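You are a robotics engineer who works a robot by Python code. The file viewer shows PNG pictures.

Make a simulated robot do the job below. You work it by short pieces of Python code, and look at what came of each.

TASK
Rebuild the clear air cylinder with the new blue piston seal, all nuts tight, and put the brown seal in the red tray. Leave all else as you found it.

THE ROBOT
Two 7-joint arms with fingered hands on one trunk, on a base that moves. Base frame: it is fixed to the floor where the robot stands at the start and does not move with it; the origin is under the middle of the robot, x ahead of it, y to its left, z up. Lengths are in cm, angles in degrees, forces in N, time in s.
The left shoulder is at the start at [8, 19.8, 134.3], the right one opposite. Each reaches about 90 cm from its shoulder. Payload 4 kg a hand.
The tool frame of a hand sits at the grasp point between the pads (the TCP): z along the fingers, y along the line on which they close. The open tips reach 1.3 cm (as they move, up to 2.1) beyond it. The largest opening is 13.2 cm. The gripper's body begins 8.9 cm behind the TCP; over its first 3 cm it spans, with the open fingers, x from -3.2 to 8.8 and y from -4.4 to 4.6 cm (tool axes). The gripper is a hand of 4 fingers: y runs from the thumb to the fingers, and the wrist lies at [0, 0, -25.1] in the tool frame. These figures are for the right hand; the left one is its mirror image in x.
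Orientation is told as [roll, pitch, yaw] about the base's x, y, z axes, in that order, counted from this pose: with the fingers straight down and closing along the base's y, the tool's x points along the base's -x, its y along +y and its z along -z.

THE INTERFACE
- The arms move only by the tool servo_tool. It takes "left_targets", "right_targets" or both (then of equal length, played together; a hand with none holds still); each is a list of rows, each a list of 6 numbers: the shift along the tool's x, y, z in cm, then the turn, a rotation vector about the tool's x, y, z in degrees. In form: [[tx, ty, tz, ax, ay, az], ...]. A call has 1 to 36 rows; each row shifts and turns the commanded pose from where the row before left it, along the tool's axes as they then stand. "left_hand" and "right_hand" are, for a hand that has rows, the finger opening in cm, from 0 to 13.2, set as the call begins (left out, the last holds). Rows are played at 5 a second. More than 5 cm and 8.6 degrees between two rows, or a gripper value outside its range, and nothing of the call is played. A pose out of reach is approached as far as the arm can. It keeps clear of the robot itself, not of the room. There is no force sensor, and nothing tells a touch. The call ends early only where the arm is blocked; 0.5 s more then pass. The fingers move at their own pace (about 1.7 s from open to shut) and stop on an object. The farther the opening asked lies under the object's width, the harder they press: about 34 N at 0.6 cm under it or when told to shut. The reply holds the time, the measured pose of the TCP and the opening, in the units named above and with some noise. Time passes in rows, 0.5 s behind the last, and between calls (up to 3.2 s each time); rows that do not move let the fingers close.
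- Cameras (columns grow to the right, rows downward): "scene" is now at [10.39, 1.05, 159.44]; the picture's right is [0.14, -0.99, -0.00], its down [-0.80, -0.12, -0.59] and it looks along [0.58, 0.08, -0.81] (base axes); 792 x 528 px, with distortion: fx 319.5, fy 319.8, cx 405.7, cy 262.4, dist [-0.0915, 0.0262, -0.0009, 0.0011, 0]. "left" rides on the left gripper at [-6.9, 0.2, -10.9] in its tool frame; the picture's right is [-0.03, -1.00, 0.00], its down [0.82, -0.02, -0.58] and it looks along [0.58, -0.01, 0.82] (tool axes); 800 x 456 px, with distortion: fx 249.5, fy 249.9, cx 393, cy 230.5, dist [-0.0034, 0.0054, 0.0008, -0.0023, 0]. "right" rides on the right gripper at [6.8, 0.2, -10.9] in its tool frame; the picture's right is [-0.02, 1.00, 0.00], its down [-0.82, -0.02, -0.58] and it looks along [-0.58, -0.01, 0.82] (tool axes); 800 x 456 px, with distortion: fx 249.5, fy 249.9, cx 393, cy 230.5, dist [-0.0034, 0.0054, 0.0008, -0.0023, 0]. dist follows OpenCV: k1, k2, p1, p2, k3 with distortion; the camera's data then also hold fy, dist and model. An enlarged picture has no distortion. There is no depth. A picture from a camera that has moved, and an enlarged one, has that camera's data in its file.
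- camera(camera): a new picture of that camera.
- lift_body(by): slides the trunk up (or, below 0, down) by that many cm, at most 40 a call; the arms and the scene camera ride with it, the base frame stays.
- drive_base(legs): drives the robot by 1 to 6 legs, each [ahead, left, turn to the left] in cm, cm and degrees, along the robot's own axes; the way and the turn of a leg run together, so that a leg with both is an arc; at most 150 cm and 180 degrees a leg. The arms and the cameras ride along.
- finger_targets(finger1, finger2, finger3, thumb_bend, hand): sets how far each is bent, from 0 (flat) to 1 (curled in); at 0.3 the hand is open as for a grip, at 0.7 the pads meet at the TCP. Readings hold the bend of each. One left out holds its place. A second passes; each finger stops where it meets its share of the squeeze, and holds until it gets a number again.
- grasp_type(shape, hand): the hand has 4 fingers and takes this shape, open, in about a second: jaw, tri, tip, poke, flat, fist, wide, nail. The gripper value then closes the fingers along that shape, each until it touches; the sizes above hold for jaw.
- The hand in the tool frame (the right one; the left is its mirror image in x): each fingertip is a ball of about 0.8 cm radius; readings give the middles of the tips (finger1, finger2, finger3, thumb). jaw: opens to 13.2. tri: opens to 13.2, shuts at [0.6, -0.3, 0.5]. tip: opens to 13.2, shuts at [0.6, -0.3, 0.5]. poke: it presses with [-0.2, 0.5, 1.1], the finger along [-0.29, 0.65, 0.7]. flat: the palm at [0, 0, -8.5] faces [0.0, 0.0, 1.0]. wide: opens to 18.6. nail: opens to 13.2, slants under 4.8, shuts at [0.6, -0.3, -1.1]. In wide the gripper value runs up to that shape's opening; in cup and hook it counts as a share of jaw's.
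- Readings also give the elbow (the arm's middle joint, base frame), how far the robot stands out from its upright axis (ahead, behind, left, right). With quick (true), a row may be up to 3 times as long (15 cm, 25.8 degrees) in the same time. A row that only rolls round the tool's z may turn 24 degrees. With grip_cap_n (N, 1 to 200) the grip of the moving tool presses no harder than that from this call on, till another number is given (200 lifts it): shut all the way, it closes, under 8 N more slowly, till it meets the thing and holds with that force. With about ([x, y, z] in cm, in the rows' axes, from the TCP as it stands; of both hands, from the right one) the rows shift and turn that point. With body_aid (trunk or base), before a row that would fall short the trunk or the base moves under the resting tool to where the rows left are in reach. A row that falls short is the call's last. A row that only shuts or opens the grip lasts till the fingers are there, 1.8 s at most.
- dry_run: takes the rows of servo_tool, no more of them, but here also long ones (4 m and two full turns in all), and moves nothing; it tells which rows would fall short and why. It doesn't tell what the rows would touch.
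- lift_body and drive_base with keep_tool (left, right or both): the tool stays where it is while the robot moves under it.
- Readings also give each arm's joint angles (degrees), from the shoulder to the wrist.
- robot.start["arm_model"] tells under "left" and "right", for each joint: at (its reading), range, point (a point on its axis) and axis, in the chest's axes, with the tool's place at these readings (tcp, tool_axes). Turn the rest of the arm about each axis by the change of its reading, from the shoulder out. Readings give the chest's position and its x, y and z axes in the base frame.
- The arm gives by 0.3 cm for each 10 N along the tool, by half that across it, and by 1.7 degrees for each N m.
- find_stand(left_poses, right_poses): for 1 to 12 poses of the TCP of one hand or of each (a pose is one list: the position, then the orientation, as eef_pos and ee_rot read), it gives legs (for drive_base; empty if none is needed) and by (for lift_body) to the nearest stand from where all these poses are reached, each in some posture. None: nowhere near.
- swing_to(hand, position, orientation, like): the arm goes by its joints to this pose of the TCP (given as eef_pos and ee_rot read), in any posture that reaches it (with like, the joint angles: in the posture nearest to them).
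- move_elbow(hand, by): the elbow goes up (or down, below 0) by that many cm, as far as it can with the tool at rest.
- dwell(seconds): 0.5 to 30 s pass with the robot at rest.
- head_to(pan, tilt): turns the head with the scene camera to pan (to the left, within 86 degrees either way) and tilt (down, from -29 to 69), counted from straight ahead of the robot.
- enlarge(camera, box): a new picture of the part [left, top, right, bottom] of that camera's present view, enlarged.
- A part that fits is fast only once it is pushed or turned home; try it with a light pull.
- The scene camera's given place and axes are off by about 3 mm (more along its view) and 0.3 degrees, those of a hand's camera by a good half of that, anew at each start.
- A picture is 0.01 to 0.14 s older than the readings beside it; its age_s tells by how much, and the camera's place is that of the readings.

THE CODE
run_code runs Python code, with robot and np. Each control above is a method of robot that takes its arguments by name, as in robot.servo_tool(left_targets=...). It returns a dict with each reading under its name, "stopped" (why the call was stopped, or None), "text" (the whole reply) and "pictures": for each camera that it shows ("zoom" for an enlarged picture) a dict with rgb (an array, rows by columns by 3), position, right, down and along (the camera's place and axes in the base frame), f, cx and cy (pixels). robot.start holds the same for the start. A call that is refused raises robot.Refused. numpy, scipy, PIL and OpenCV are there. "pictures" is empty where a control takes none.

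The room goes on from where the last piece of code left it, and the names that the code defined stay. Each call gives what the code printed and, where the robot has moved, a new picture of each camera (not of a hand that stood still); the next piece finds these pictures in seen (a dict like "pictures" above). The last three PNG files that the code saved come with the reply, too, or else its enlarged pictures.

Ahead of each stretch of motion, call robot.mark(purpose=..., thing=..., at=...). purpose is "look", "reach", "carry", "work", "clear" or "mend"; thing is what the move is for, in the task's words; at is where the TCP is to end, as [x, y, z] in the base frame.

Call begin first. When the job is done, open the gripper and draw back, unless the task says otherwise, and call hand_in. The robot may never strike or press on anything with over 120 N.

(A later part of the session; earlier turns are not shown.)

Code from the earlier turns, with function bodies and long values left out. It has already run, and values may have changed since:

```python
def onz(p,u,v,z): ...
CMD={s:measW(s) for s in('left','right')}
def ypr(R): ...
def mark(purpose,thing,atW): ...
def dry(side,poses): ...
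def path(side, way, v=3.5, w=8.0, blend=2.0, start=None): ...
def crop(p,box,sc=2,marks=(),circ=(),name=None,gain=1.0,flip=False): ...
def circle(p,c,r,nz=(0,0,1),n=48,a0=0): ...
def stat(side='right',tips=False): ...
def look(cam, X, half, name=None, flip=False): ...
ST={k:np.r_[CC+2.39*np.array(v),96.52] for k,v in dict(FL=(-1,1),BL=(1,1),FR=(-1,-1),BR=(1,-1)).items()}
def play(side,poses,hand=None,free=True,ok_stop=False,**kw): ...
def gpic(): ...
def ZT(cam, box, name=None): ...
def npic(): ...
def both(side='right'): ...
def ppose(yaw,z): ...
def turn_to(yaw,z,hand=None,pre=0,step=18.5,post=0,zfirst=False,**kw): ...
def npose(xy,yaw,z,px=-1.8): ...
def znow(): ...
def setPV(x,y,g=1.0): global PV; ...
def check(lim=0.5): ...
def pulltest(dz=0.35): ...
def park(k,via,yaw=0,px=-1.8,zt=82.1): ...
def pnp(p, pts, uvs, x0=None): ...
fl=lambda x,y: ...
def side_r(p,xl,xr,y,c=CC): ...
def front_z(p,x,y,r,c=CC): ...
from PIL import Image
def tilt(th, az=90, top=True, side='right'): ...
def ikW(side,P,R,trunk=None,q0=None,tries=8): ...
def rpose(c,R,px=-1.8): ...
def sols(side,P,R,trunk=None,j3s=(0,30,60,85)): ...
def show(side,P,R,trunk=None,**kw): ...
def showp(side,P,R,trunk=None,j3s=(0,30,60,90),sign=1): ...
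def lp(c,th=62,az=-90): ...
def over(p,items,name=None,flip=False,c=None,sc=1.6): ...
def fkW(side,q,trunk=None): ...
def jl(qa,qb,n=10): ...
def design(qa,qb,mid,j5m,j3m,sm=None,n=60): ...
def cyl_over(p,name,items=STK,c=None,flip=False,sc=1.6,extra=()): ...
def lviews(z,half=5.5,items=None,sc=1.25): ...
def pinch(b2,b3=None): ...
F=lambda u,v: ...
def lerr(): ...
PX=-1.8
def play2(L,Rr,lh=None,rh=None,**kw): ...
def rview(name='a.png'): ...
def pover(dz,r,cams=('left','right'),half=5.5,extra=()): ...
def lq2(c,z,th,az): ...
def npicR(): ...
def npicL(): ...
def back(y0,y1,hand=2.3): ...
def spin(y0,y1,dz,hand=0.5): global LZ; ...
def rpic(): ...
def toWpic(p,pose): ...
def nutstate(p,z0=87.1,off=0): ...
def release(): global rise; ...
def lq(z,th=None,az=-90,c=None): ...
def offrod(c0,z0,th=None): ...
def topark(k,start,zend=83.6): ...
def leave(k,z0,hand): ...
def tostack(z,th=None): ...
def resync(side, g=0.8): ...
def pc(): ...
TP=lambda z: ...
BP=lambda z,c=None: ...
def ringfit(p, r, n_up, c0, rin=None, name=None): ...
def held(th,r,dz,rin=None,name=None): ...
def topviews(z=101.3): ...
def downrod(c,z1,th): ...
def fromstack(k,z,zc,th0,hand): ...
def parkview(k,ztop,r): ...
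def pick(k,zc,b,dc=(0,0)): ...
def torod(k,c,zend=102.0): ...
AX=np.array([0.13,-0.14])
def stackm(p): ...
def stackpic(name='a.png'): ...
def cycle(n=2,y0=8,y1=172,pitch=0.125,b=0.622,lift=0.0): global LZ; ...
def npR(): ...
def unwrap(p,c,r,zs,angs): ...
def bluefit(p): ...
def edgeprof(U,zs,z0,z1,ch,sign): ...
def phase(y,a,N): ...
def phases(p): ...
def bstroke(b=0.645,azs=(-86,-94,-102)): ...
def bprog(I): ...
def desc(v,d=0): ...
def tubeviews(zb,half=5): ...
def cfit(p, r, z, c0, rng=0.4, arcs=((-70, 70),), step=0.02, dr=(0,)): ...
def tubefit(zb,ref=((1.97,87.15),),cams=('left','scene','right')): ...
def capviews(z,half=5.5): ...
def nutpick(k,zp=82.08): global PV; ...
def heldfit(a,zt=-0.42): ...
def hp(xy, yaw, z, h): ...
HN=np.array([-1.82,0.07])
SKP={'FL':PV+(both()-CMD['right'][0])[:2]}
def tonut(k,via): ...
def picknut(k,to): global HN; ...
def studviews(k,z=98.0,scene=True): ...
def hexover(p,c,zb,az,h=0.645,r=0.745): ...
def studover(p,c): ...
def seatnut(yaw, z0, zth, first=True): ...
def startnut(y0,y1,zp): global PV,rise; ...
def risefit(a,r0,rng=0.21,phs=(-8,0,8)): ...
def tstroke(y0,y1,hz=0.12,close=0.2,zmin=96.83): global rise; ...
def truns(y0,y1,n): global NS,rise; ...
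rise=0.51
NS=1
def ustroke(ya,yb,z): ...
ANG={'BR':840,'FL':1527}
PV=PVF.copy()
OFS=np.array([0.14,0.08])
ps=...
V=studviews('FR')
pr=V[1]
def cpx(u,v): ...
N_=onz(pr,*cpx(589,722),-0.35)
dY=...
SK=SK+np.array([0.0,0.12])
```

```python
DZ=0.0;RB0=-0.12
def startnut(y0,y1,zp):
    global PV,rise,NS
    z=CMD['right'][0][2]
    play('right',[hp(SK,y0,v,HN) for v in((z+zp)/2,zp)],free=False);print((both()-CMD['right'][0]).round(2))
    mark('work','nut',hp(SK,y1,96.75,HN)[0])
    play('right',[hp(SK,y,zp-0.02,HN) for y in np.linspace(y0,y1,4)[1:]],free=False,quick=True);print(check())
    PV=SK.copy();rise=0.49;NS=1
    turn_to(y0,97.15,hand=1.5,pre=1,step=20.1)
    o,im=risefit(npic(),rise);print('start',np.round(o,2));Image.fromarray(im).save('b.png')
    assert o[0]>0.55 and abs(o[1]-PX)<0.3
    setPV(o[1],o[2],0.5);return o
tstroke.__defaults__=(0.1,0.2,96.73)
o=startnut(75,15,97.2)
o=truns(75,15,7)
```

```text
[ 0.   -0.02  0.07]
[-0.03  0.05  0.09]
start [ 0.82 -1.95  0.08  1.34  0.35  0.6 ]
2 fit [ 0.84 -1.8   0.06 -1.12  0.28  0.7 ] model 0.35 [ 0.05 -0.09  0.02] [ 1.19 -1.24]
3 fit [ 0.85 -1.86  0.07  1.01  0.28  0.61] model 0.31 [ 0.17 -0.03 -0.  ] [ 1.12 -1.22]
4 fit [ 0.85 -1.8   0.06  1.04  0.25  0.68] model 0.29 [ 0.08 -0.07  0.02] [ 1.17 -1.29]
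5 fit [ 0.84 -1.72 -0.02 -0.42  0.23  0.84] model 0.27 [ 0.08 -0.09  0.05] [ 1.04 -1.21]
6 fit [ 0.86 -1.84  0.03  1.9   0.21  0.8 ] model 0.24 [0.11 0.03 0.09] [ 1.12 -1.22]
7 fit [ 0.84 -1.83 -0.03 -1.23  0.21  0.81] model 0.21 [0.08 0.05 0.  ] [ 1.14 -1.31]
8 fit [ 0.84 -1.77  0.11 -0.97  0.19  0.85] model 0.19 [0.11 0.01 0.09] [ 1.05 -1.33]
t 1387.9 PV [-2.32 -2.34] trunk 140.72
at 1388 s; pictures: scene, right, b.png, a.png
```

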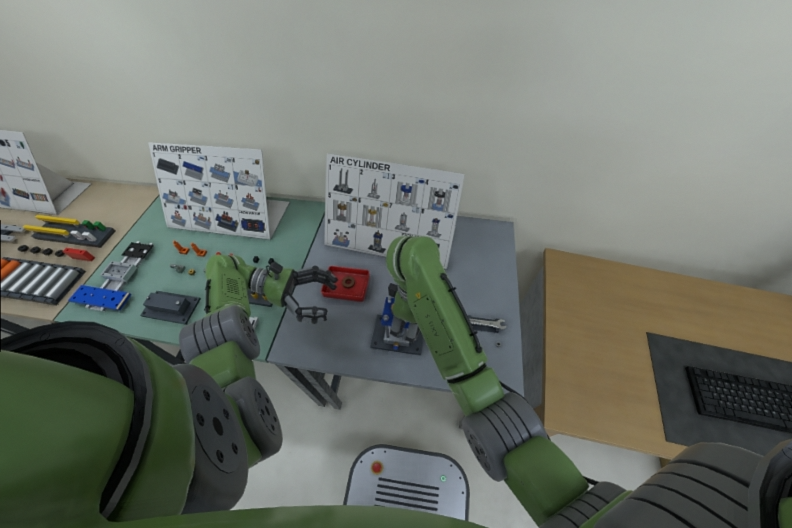

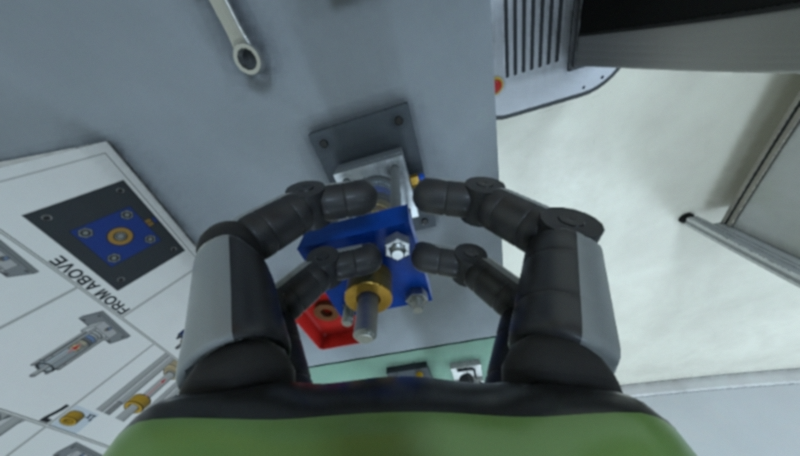

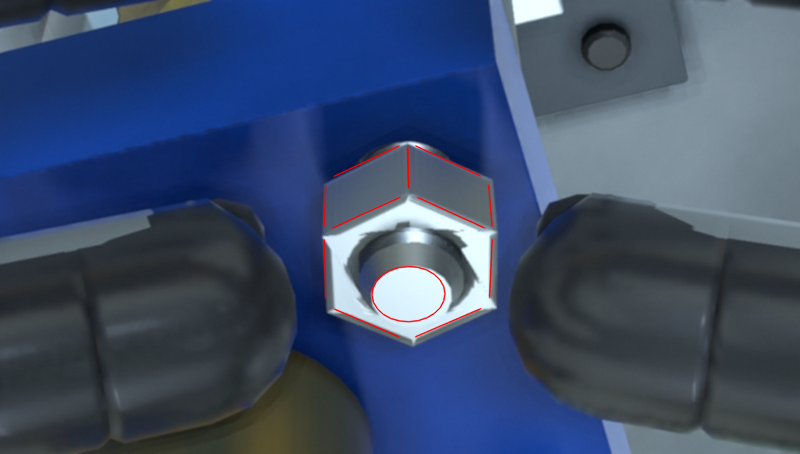

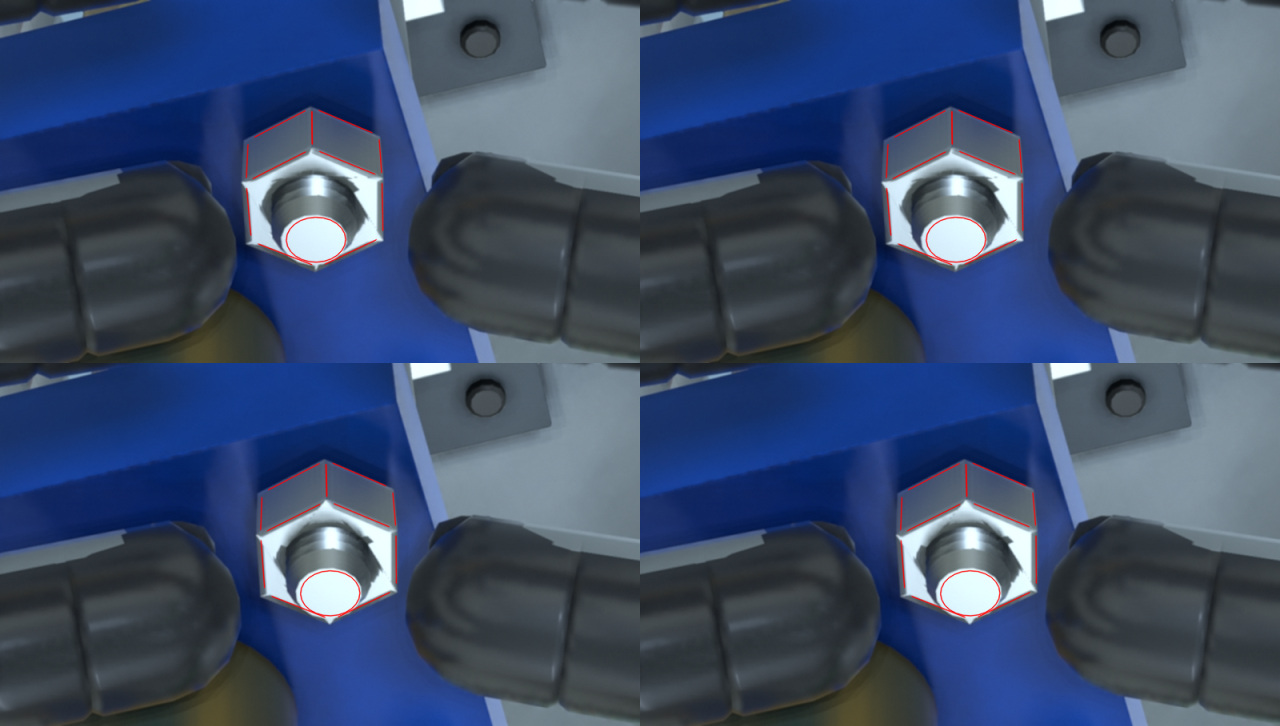

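```python
o=truns(75,15,15)
pl=look('left',np.r_[AX,96],5.2);crop(pl,(0,0,800,pl['rgb'].shape[0]),1.8,name='b.png',gain=1.3)
pl=look('left',np.r_[ST['FR'][:2],96.9],2.0,'c.png')
```

```text
9 fit [ 0.84 -1.76 -0.01  0.34  0.19  0.92] model 0.17 [ 0.17 -0.02  0.07] [ 1.03 -1.29]
10 fit [ 0.78 -1.84 -0.09  1.39  0.13  0.76] model 0.15 [ 0.24 -0.06  0.01] [ 1.12 -1.3 ]
11 fit [ 0.78 -1.7  -0.05  1.6   0.11  0.75] model 0.13 [ 0.08 -0.    0.04] [ 1.07 -1.31]
12 fit [ 0.78 -1.84  0.03  2.27  0.08  0.78] model 0.1 [0.07 0.03 0.11] [ 1.13 -1.34]
13 fit [ 0.75 -1.87  0.05 -0.78  0.07  0.78] model 0.07 [ 0.05 -0.01 -0.01] [ 1.02 -1.19]
14 fit [ 0.76 -1.71  0.04  1.31  0.04  0.83] model 0.05 [0.08 0.02 0.07] [ 1.08 -1.26]
15 fit [ 0.75 -1.84  0.    2.03  0.03  0.8 ] model 0.03 [ 0.14 -0.1   0.05] [ 1.12 -1.27]
16 fit [ 0.73 -1.8  -0.02 -0.77 -0.01  0.98] model 0.01 [ 0.14 -0.04  0.11] [ 1.07 -1.4 ]
17 fit [ 0.74 -1.69  0.05 -0.67 -0.03  0.95] model -0.02 [0.12 0.06 0.06] [ 1.1  -1.38]
18 fit [ 0.74 -1.77 -0.04  1.05 -0.06  0.92] model -0.04 [ 0.25 -0.05  0.08] [ 1.07 -1.15]
19 fit [ 0.75 -1.72  0.04 -0.39 -0.07  0.99] model -0.07 [0.2  0.01 0.04] [ 1.13 -1.24]
20 fit [ 0.74 -1.85  0.06  1.09 -0.09  0.9 ] model -0.09 [0.11 0.03 0.1 ] [ 1.05 -1.26]
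21 fit [ 0.74 -1.75  0.    1.17 -0.1   0.89] model -0.11 [ 0.17 -0.01  0.12] [ 1.11 -1.25]
22 fit [ 0.75 -1.76  0.03  1.15 -0.12  0.91] model -0.12 [0.15 0.08 0.13] [ 1.14 -1.27]
23 fit [ 0.73 -1.79  0.05 -0.13 -0.14  0.94] model -0.12 [ 0.16 -0.    0.12] [ 1.11 -1.26]
t 1453.6 PV [-2.4  -2.43] trunk 141.12
at 1454 s; pictures: scene, a.png, b.png, c.png
```

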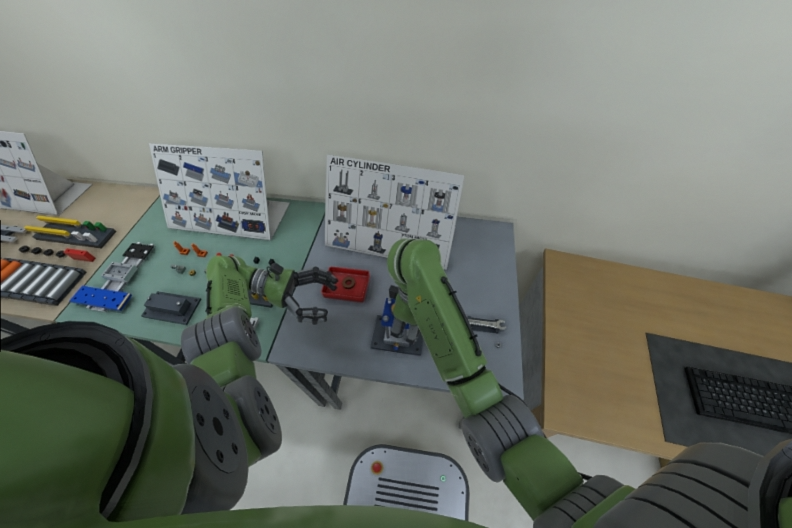

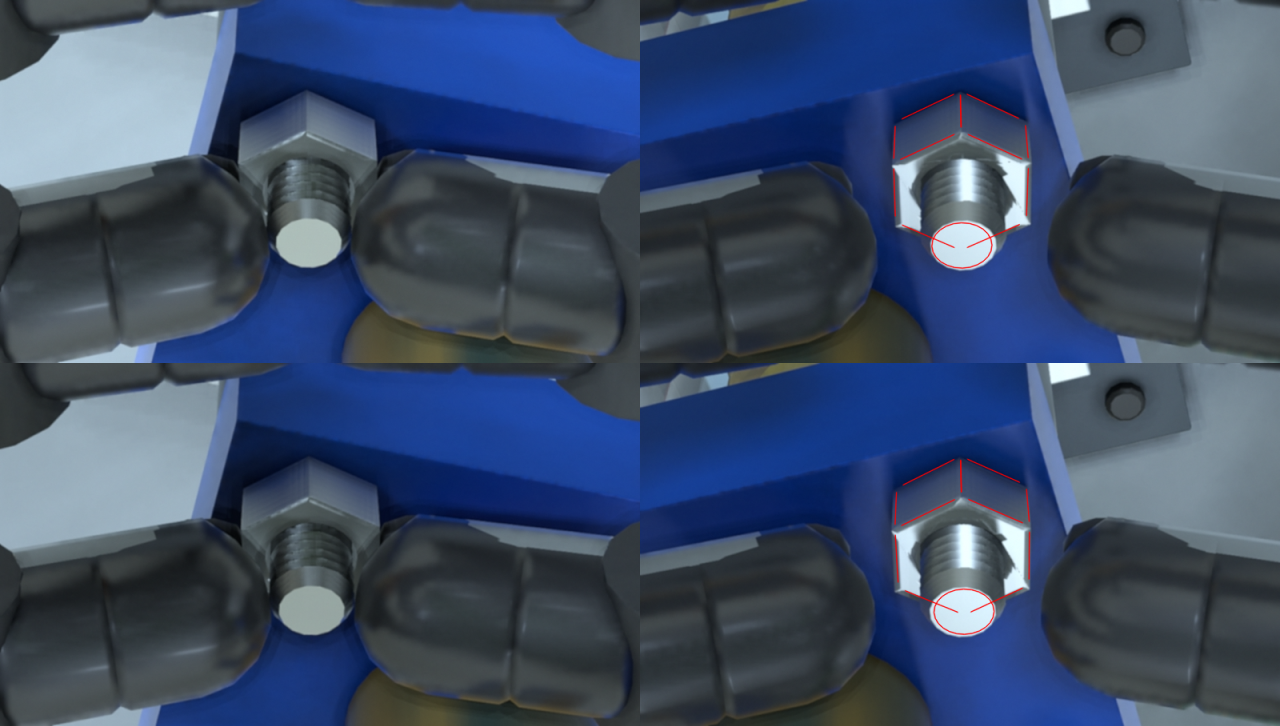

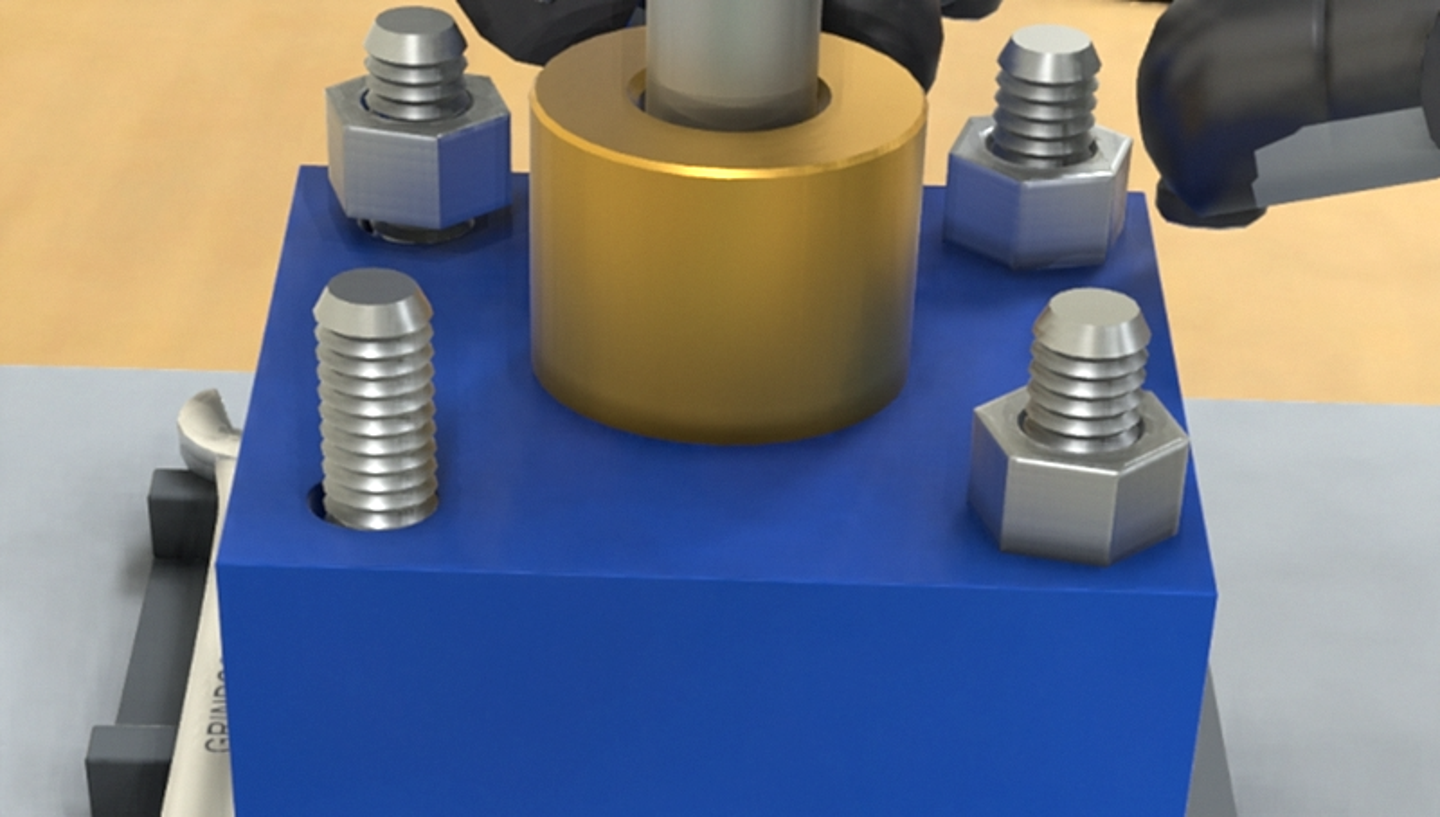

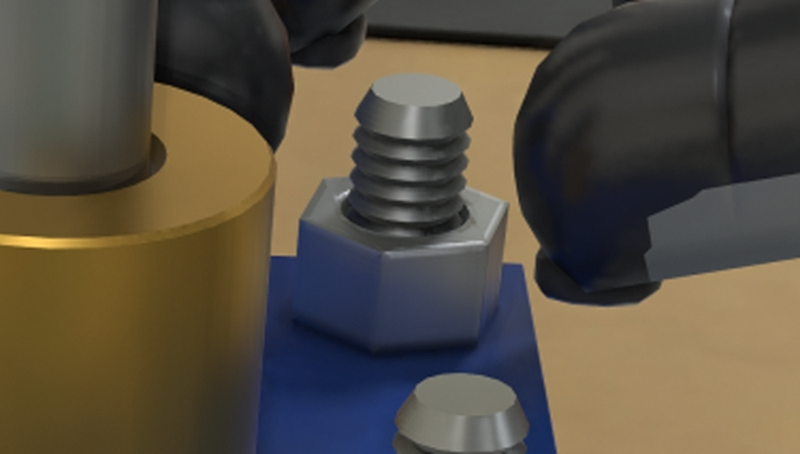

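```python
o=truns(75,15,1);ANG['FR']=1440;SKP['FR']=PV+(both()-CMD['right'][0])[:2]*0.7
resync('right',0.7);PVB=SKP['BR'].copy()
mark('reach','nut',npose(PVB,165,96.95)[0])
ps=path('right',[ppose(75,99.0),npose([0,-3.9],118,99.4),npose(PVB,160,99.0),npose(PVB,165,97.7)],v=1.8,w=8.4,blend=1.5)
print([(np.round(P+R@np.array([-1.8,0,0]),1).tolist(),round(ypr(R)[2])) for P,R in ps]);dry('right',ps)
```

```text
24 fit [ 0.72 -1.77 -0.04 -1.54 -0.16  0.99] model -0.12 [ 0.14 -0.02  0.06] [ 1.13 -1.23]
t 1457.9 PV [-2.39 -2.44] trunk 141.12
[([-2.3, -2.4, 97.3], 75), ([-2.3, -2.5, 98.6], 76), ([-2.0, -2.6, 99.1], 83), ([-1.5, -2.9, 99.1], 91), ([-1.1, -3.1, 99.2], 99), ([-0.6, -3.4, 99.3], 107), ([-0.2, -3.7, 99.4], 115), ([0.3, -3.7, 99.3], 123), ([0.7, -3.4, 99.3], 132), ([1.2, -3.2, 99.2], 140), ([1.7, -2.9, 99.1], 148), ([2.2, -2.7, 99.0], 156), ([2.5, -2.6, 98.2], 163), ([2.5, -2.6, 97.7], 165)]
every row is in reach
at 1458 s; pictures: scene, a.png
```

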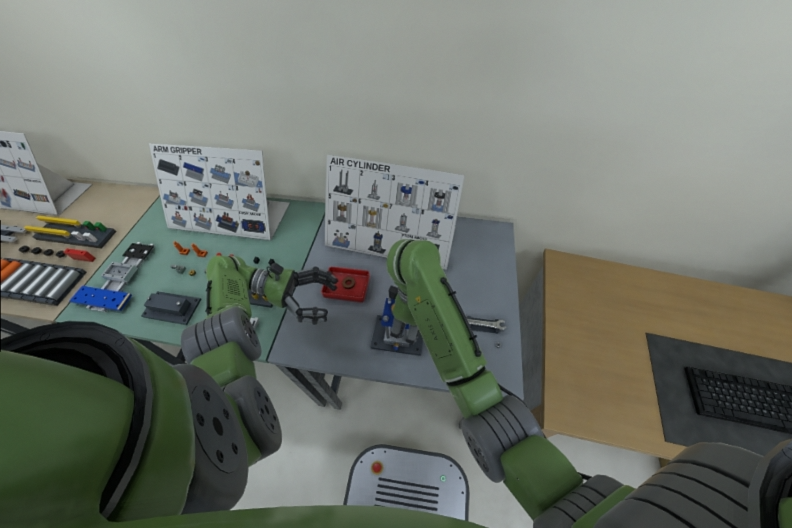

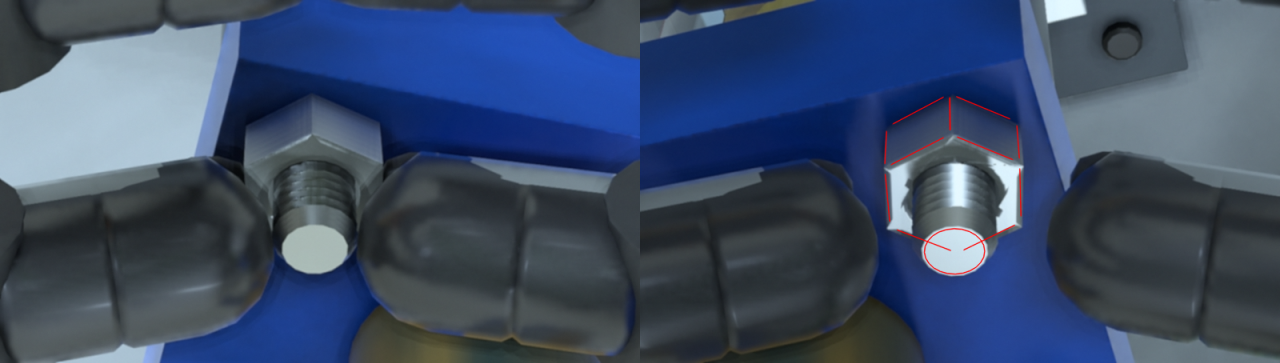

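```python
play('right',ps,hand=1.7,free=False);stat('right');PV=PVB.copy();rise=0.23;NS=14
o,im=risefit(npic(),rise,rng=0.28,phs=range(-28,33,8));print(np.round(o,2));Image.fromarray(im).save('b.png')
assert o[0]>0.6 and abs((o[3]+30)%60-30)<6 and abs(o[1]-PX)<0.35
setPV(o[1],o[2],0.8)
mark('work','nut',ppose(105,96.75)[0])
play('right',[ppose(165,z) for z in(97.25,96.92)],hand=1.5,free=False)
o=truns(165,105,10)
pl=look('left',np.r_[AX,96],5.2);crop(pl,(0,0,800,pl['rgb'].shape[0]),1.8,name='c.png',gain=1.3)
```

```text
right t 1461.0 pos [ 4.14 -3.12 97.57] rpy [  0.13   0.25 164.72] err [-0.07 -0.02 -0.13] [-0.19 -0.2  -0.28] open 1.63 j [-31.   7.  51.  48. 131. 133. -93.] trunk 141.12 stop None
[ 0.75 -1.82 -0.08  0.25  0.09  0.78]
15 fit [ 0.74 -1.83  0.01  0.46  0.07  0.81] model 0.09 [-0.11  0.06  0.13] [ 1.06 -1.23]
16 fit [ 0.71 -1.8   0.01  0.58  0.04  0.79] model 0.06 [-0.06 -0.05  0.18] [ 1.07 -1.37]
17 fit [ 0.73 -1.75 -0.04  0.71  0.02  0.82] model 0.04 [-0.12  0.16  0.11] [ 1.11 -1.26]
18 fit [ 0.69 -1.86 -0.04  0.64 -0.01  0.82] model 0.01 [-0.1   0.12  0.1 ] [ 1.09 -1.26]
19 fit [ 0.64 -1.84  0.03  0.72 -0.03  0.8 ] model -0.01 [-0.06  0.04  0.2 ] [ 1.08 -1.36]
20 fit [ 0.67 -1.73  0.01  0.92 -0.05  0.79] model -0.04 [-0.05  0.12  0.08] [ 1.11 -1.2 ]
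21 fit [ 0.65 -1.91 -0.03  0.71 -0.08  0.81] model -0.06 [-0.11  0.03  0.15] [ 1.17 -1.14]
22 fit [ 0.66 -1.8  -0.    1.24 -0.1   0.8 ] model -0.09 [-0.01  0.13  0.06] [ 1.09 -1.23]
23 fit [ 0.68 -1.84  0.02  0.86 -0.12  0.79] model -0.11 [-0.01  0.05  0.08] [ 1.15 -1.33]
24 fit [ 0.66 -1.78  0.04  0.99 -0.15  0.79] model -0.12 [0.04 0.08 0.13] [ 1.1  -1.23]
t 1504.8 PV [ 2.42 -2.56] trunk 141.12
at 1505 s; pictures: scene, right, b.png, a.png, c.png
```

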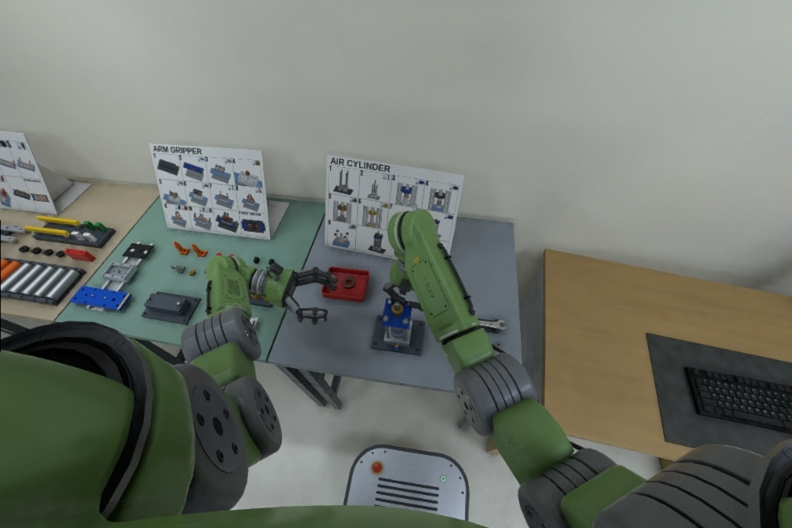

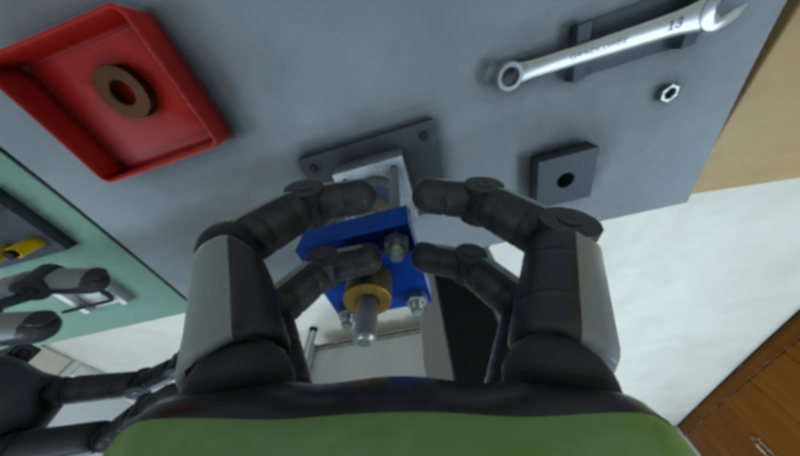

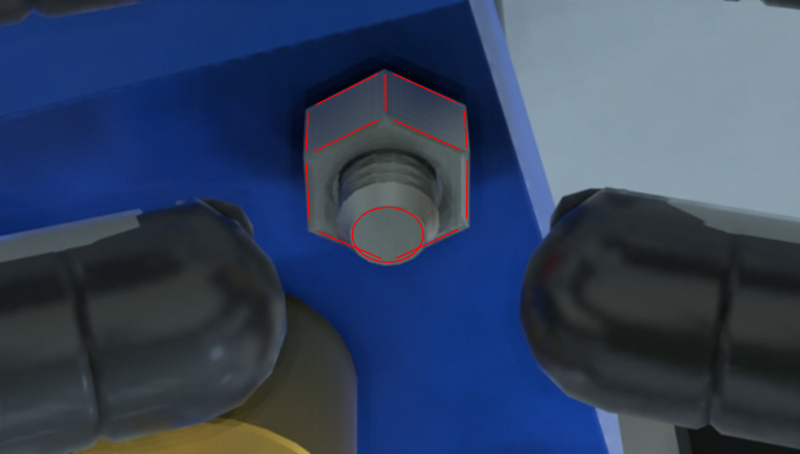

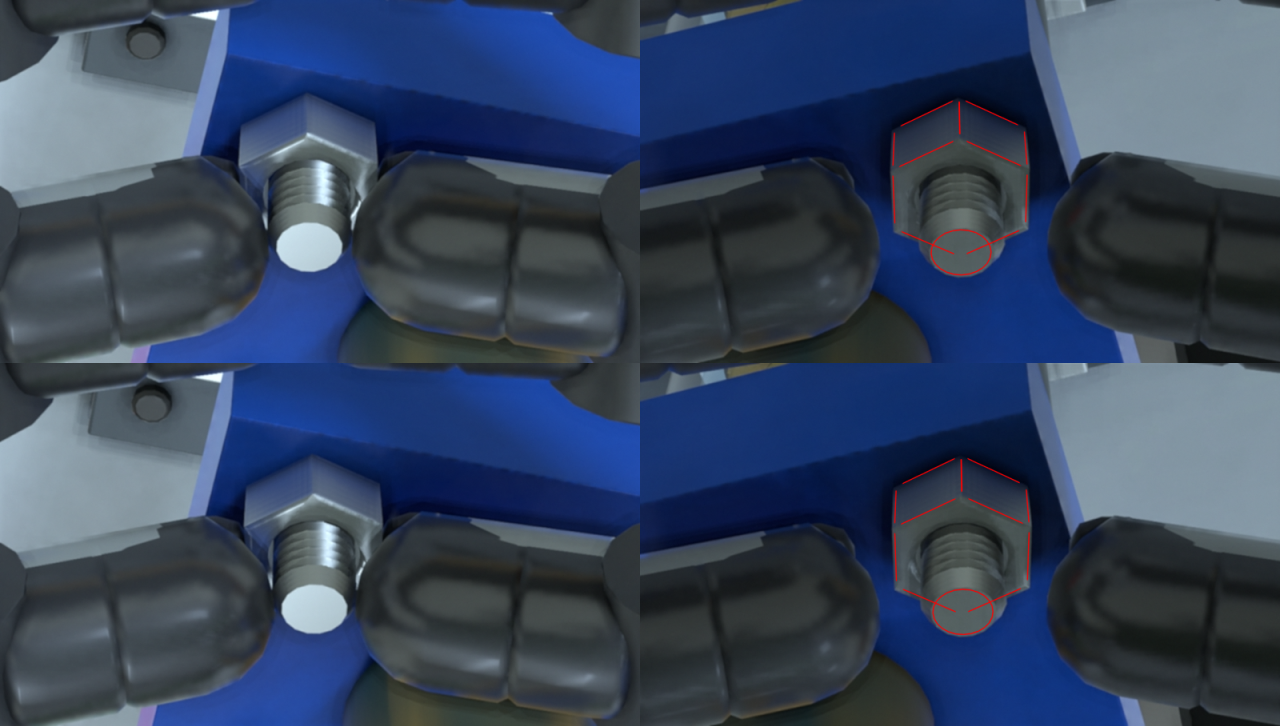

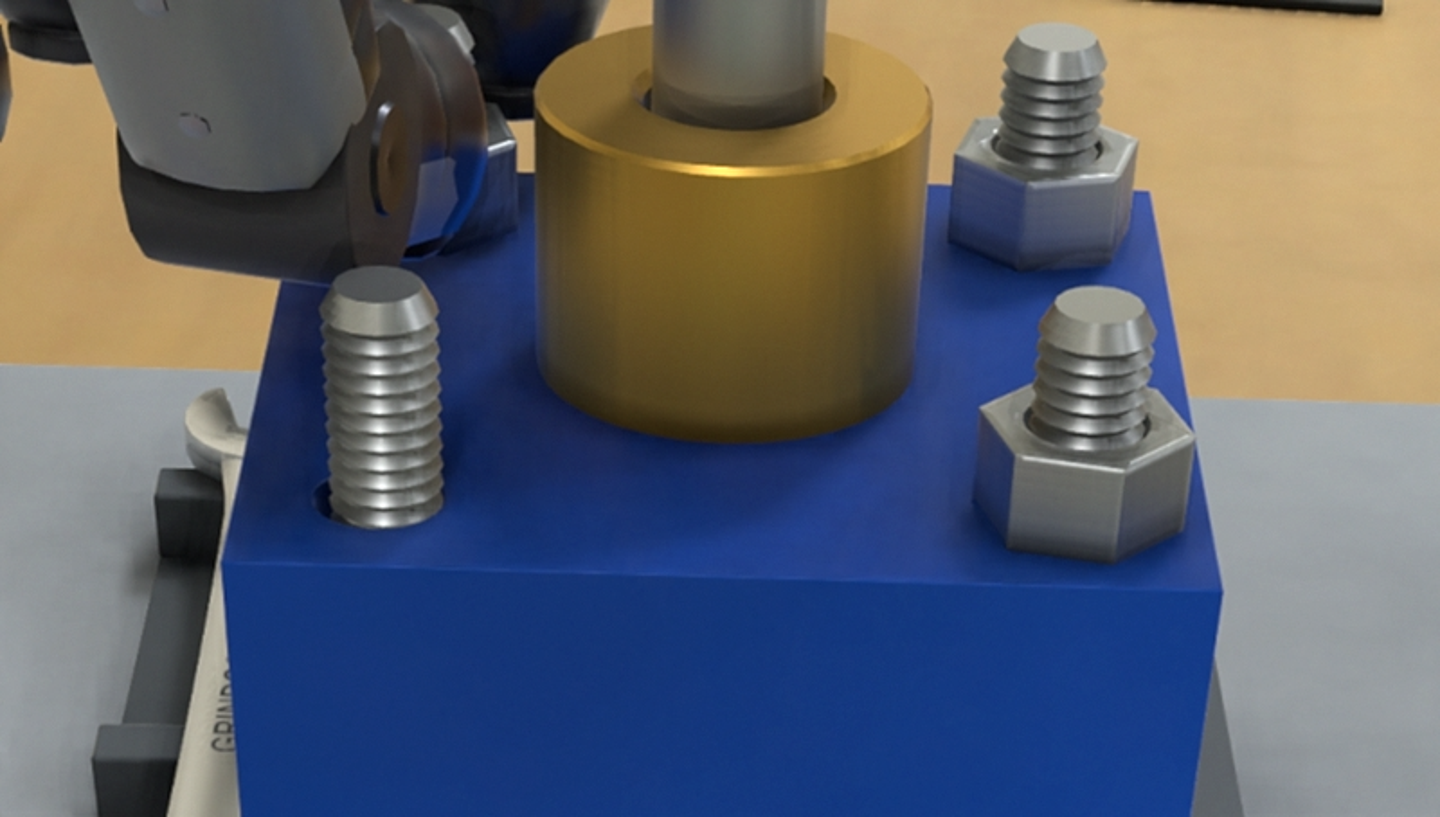

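```python
o=truns(165,105,2)
pl=look('left',np.r_[AX,96],5.2);crop(pl,(0,0,800,pl['rgb'].shape[0]),1.8,name='c.png',gain=1.3)
```

```text
25 fit [ 0.66 -1.72  0.02 -1.35 -0.15  0.81] model -0.12 [0.02 0.06 0.02] [ 1.07 -1.19]
26 fit [ 0.68 -1.74 -0.03 -3.23 -0.15  0.82] model -0.12 [0.01 0.13 0.05] [ 1.06 -1.28]
t 1513.2 PV [ 2.47 -2.56] trunk 141.05
at 1513 s; pictures: scene, a.png, c.png
```

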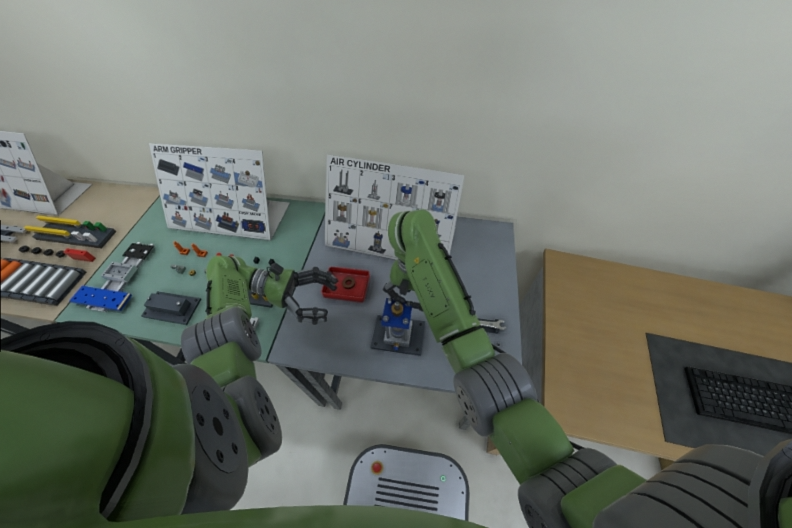

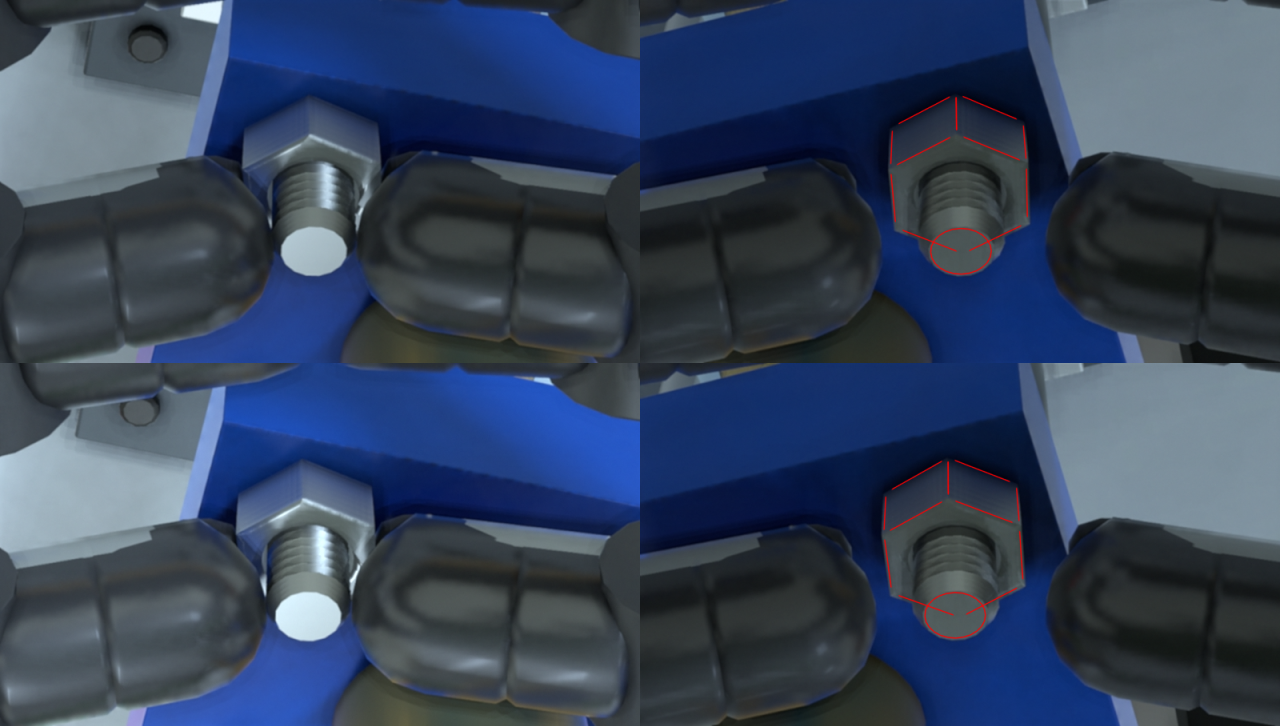

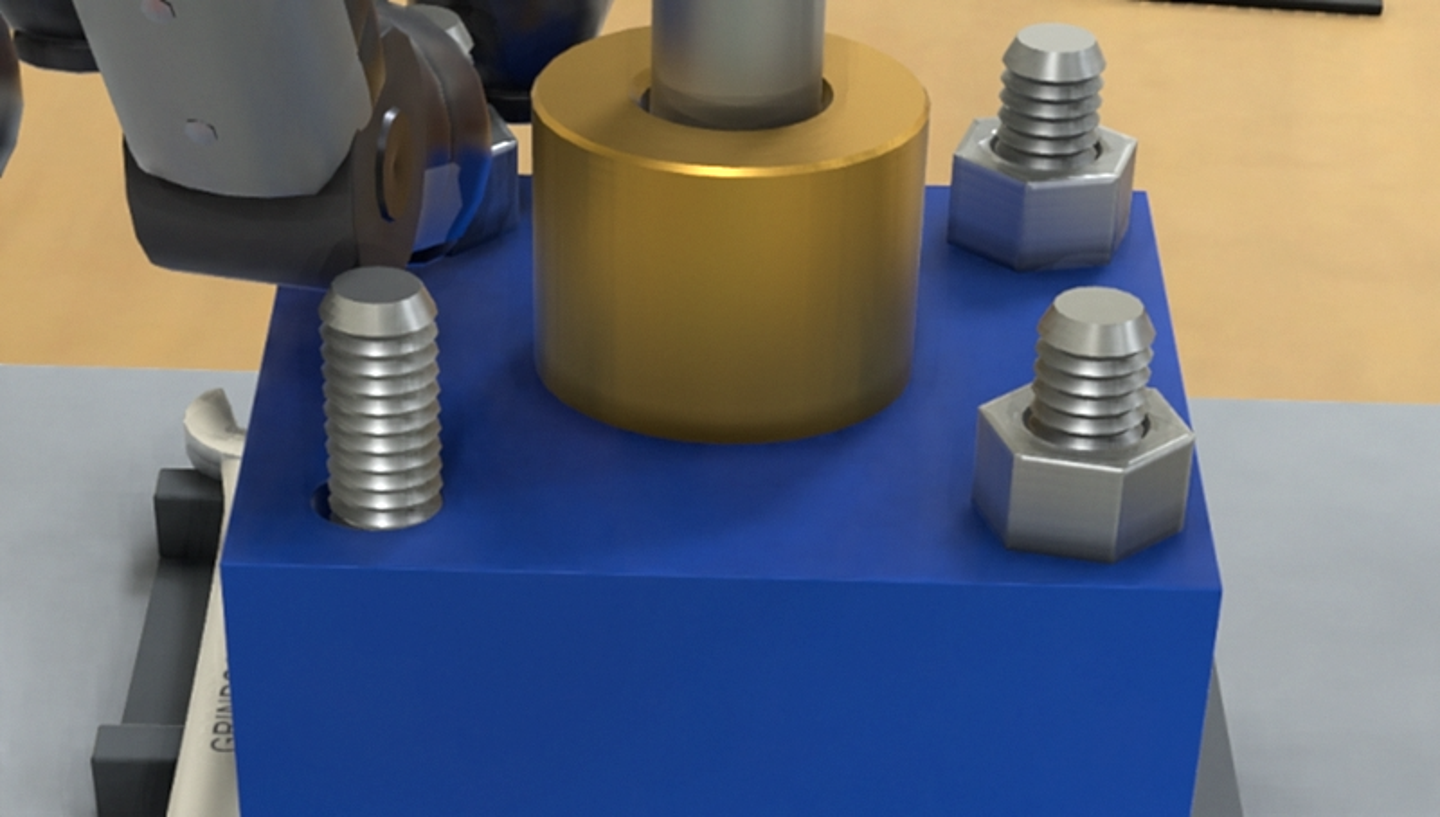

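```python
ANG['BR']=1556;SKP['BR']=PV+(both()-CMD['right'][0])[:2]*0.7
tonut('FR',[npose([2.6,-7],145,100.2),npose([2,-18],70,95)])
o,ZTN=picknut('FR',npose(ST['BL'],244,97.2)[0])
```

```text
every row is in reach
right t 1519.0 pos [ -0.86 -28.08  83.13] rpy [ 0.29 -0.2  -0.21] err [-0.05 -0.06 -0.02] [ 0.22 -0.15 -0.16] open 1.74 j [  0.  -4.  16.  84. 141. 118.  50.] trunk 141.13 stop None
on table [ 0.84 -1.92  0.04 -0.43]
down [-0.16 -0.06  0.11]
before pinch [ 0.71 -1.9   0.05  0.31]
[[-1.77, 1.18, -0.97], [-1.79, -1.17, -0.97]]
held [ 0.62 -1.83  0.   -0.14] zt -0.33
at 1523 s; pictures: scene, right, a.png
```

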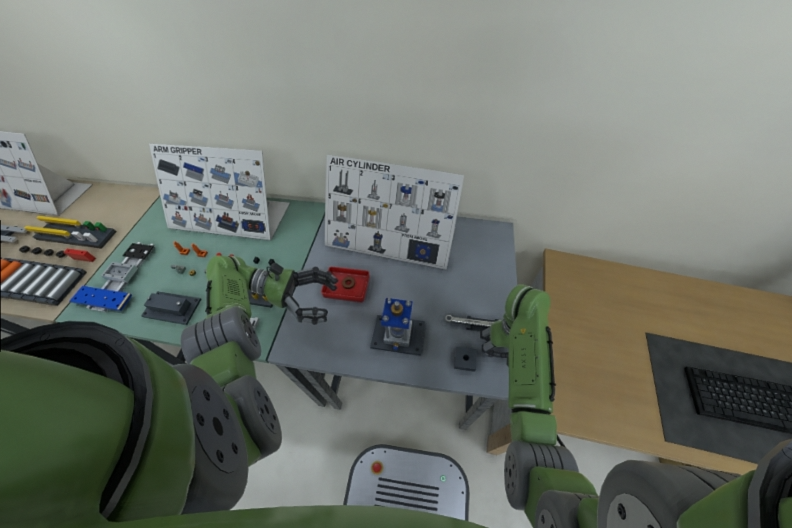

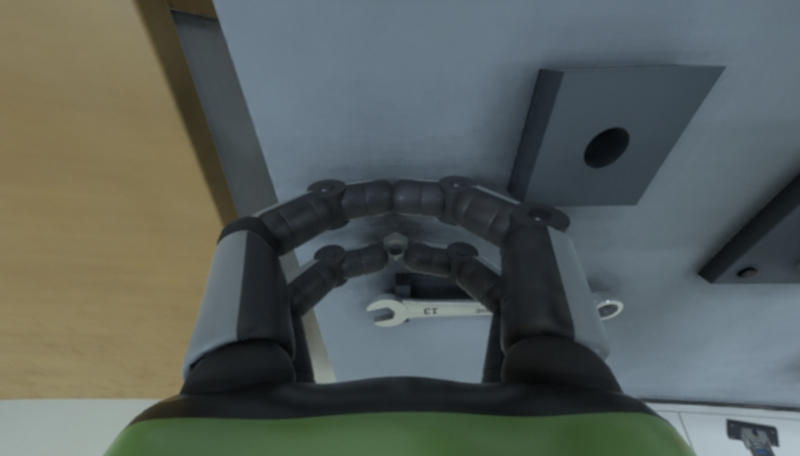

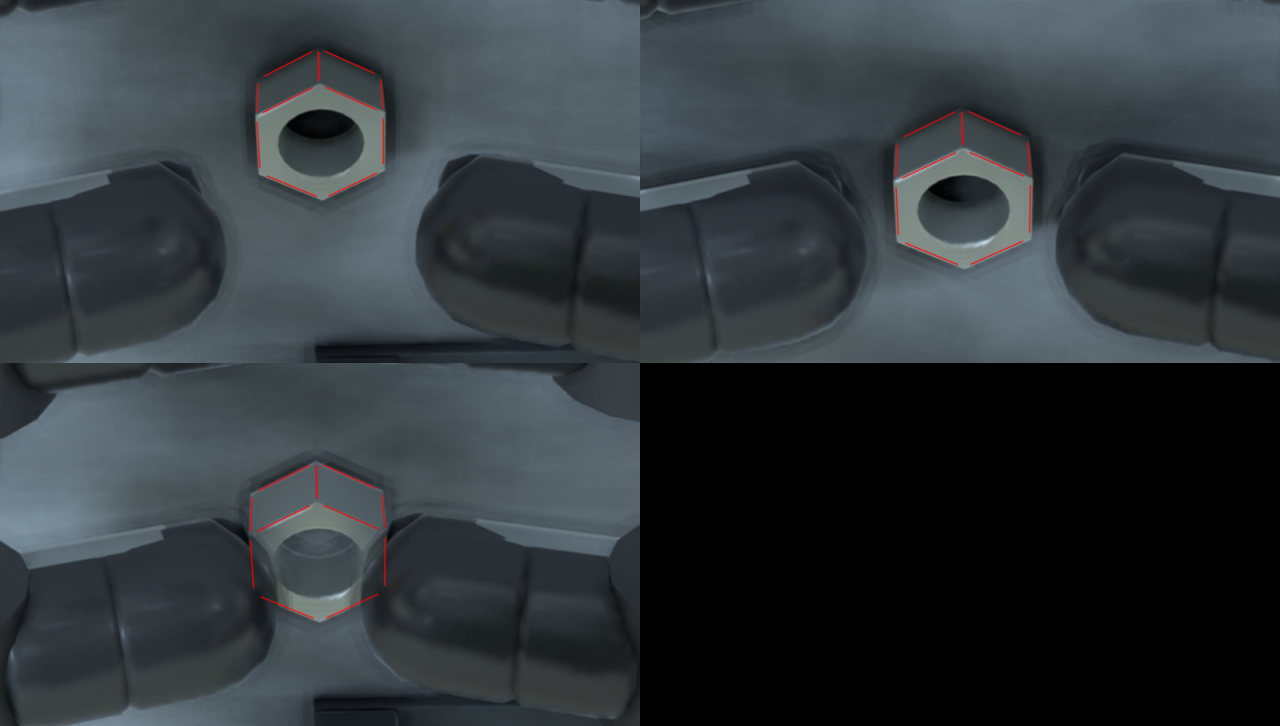

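```python
OFS=np.array([0.08,0.12]);SK=ST['BL'][:2]+OFS;resync('right',0.7)
ps=path('right',[npose([1.1,-27.5],14,87),npose([3,-18],85,96),npose([4.6,-6],160,100.6),hp(SK+[0.3,-0.3],186,100.6,HN),hp(SK,190,98.65,HN)],v=3.2,w=8.4,blend=1.8)
dry('right',ps);play('right',ps);stat('right',True)
X=np.r_[ST['BL'][:2],98.0];pl=look('left',X,2.0);psn=look('scene',X,2.5);pr=ZT('right',[355,200,435,275]);z_=znow()
crop(pl,(200,20,600,380),3,name='a.png',gain=1.3);crop(psn,(200,100,600,430),3,name='b.png',gain=1.5)
crop(pr,(200,60,620,420),3,name='c.png',gain=1.3,circ=[circle(pr,(HN[0],HN[1],z_-97.81),0.275),circle(pr,(HN[0],HN[1],z_-96.4),0.45)])
```

```text
every row is in reach
right t 1528.3 pos [ 4.2   2.78 98.78] rpy [   0.13    0.03 -170.1 ] err [-0.08  0.16  0.1 ] [-0.09 -0.04 -0.08] open 0.0 j [ -36.   17.   44.   43.  132.  131. -111.] trunk 141.02 stop None
  tips [[1.78, 0.4, -1.21], [-1.77, 1.18, -0.97], [-1.79, -1.17, -0.97], [1.87, -0.53, -1.11]] [0.77, 0.73, 0.73, 0.86]
at 1528 s; pictures: scene, right, a.png, b.png, c.png
```

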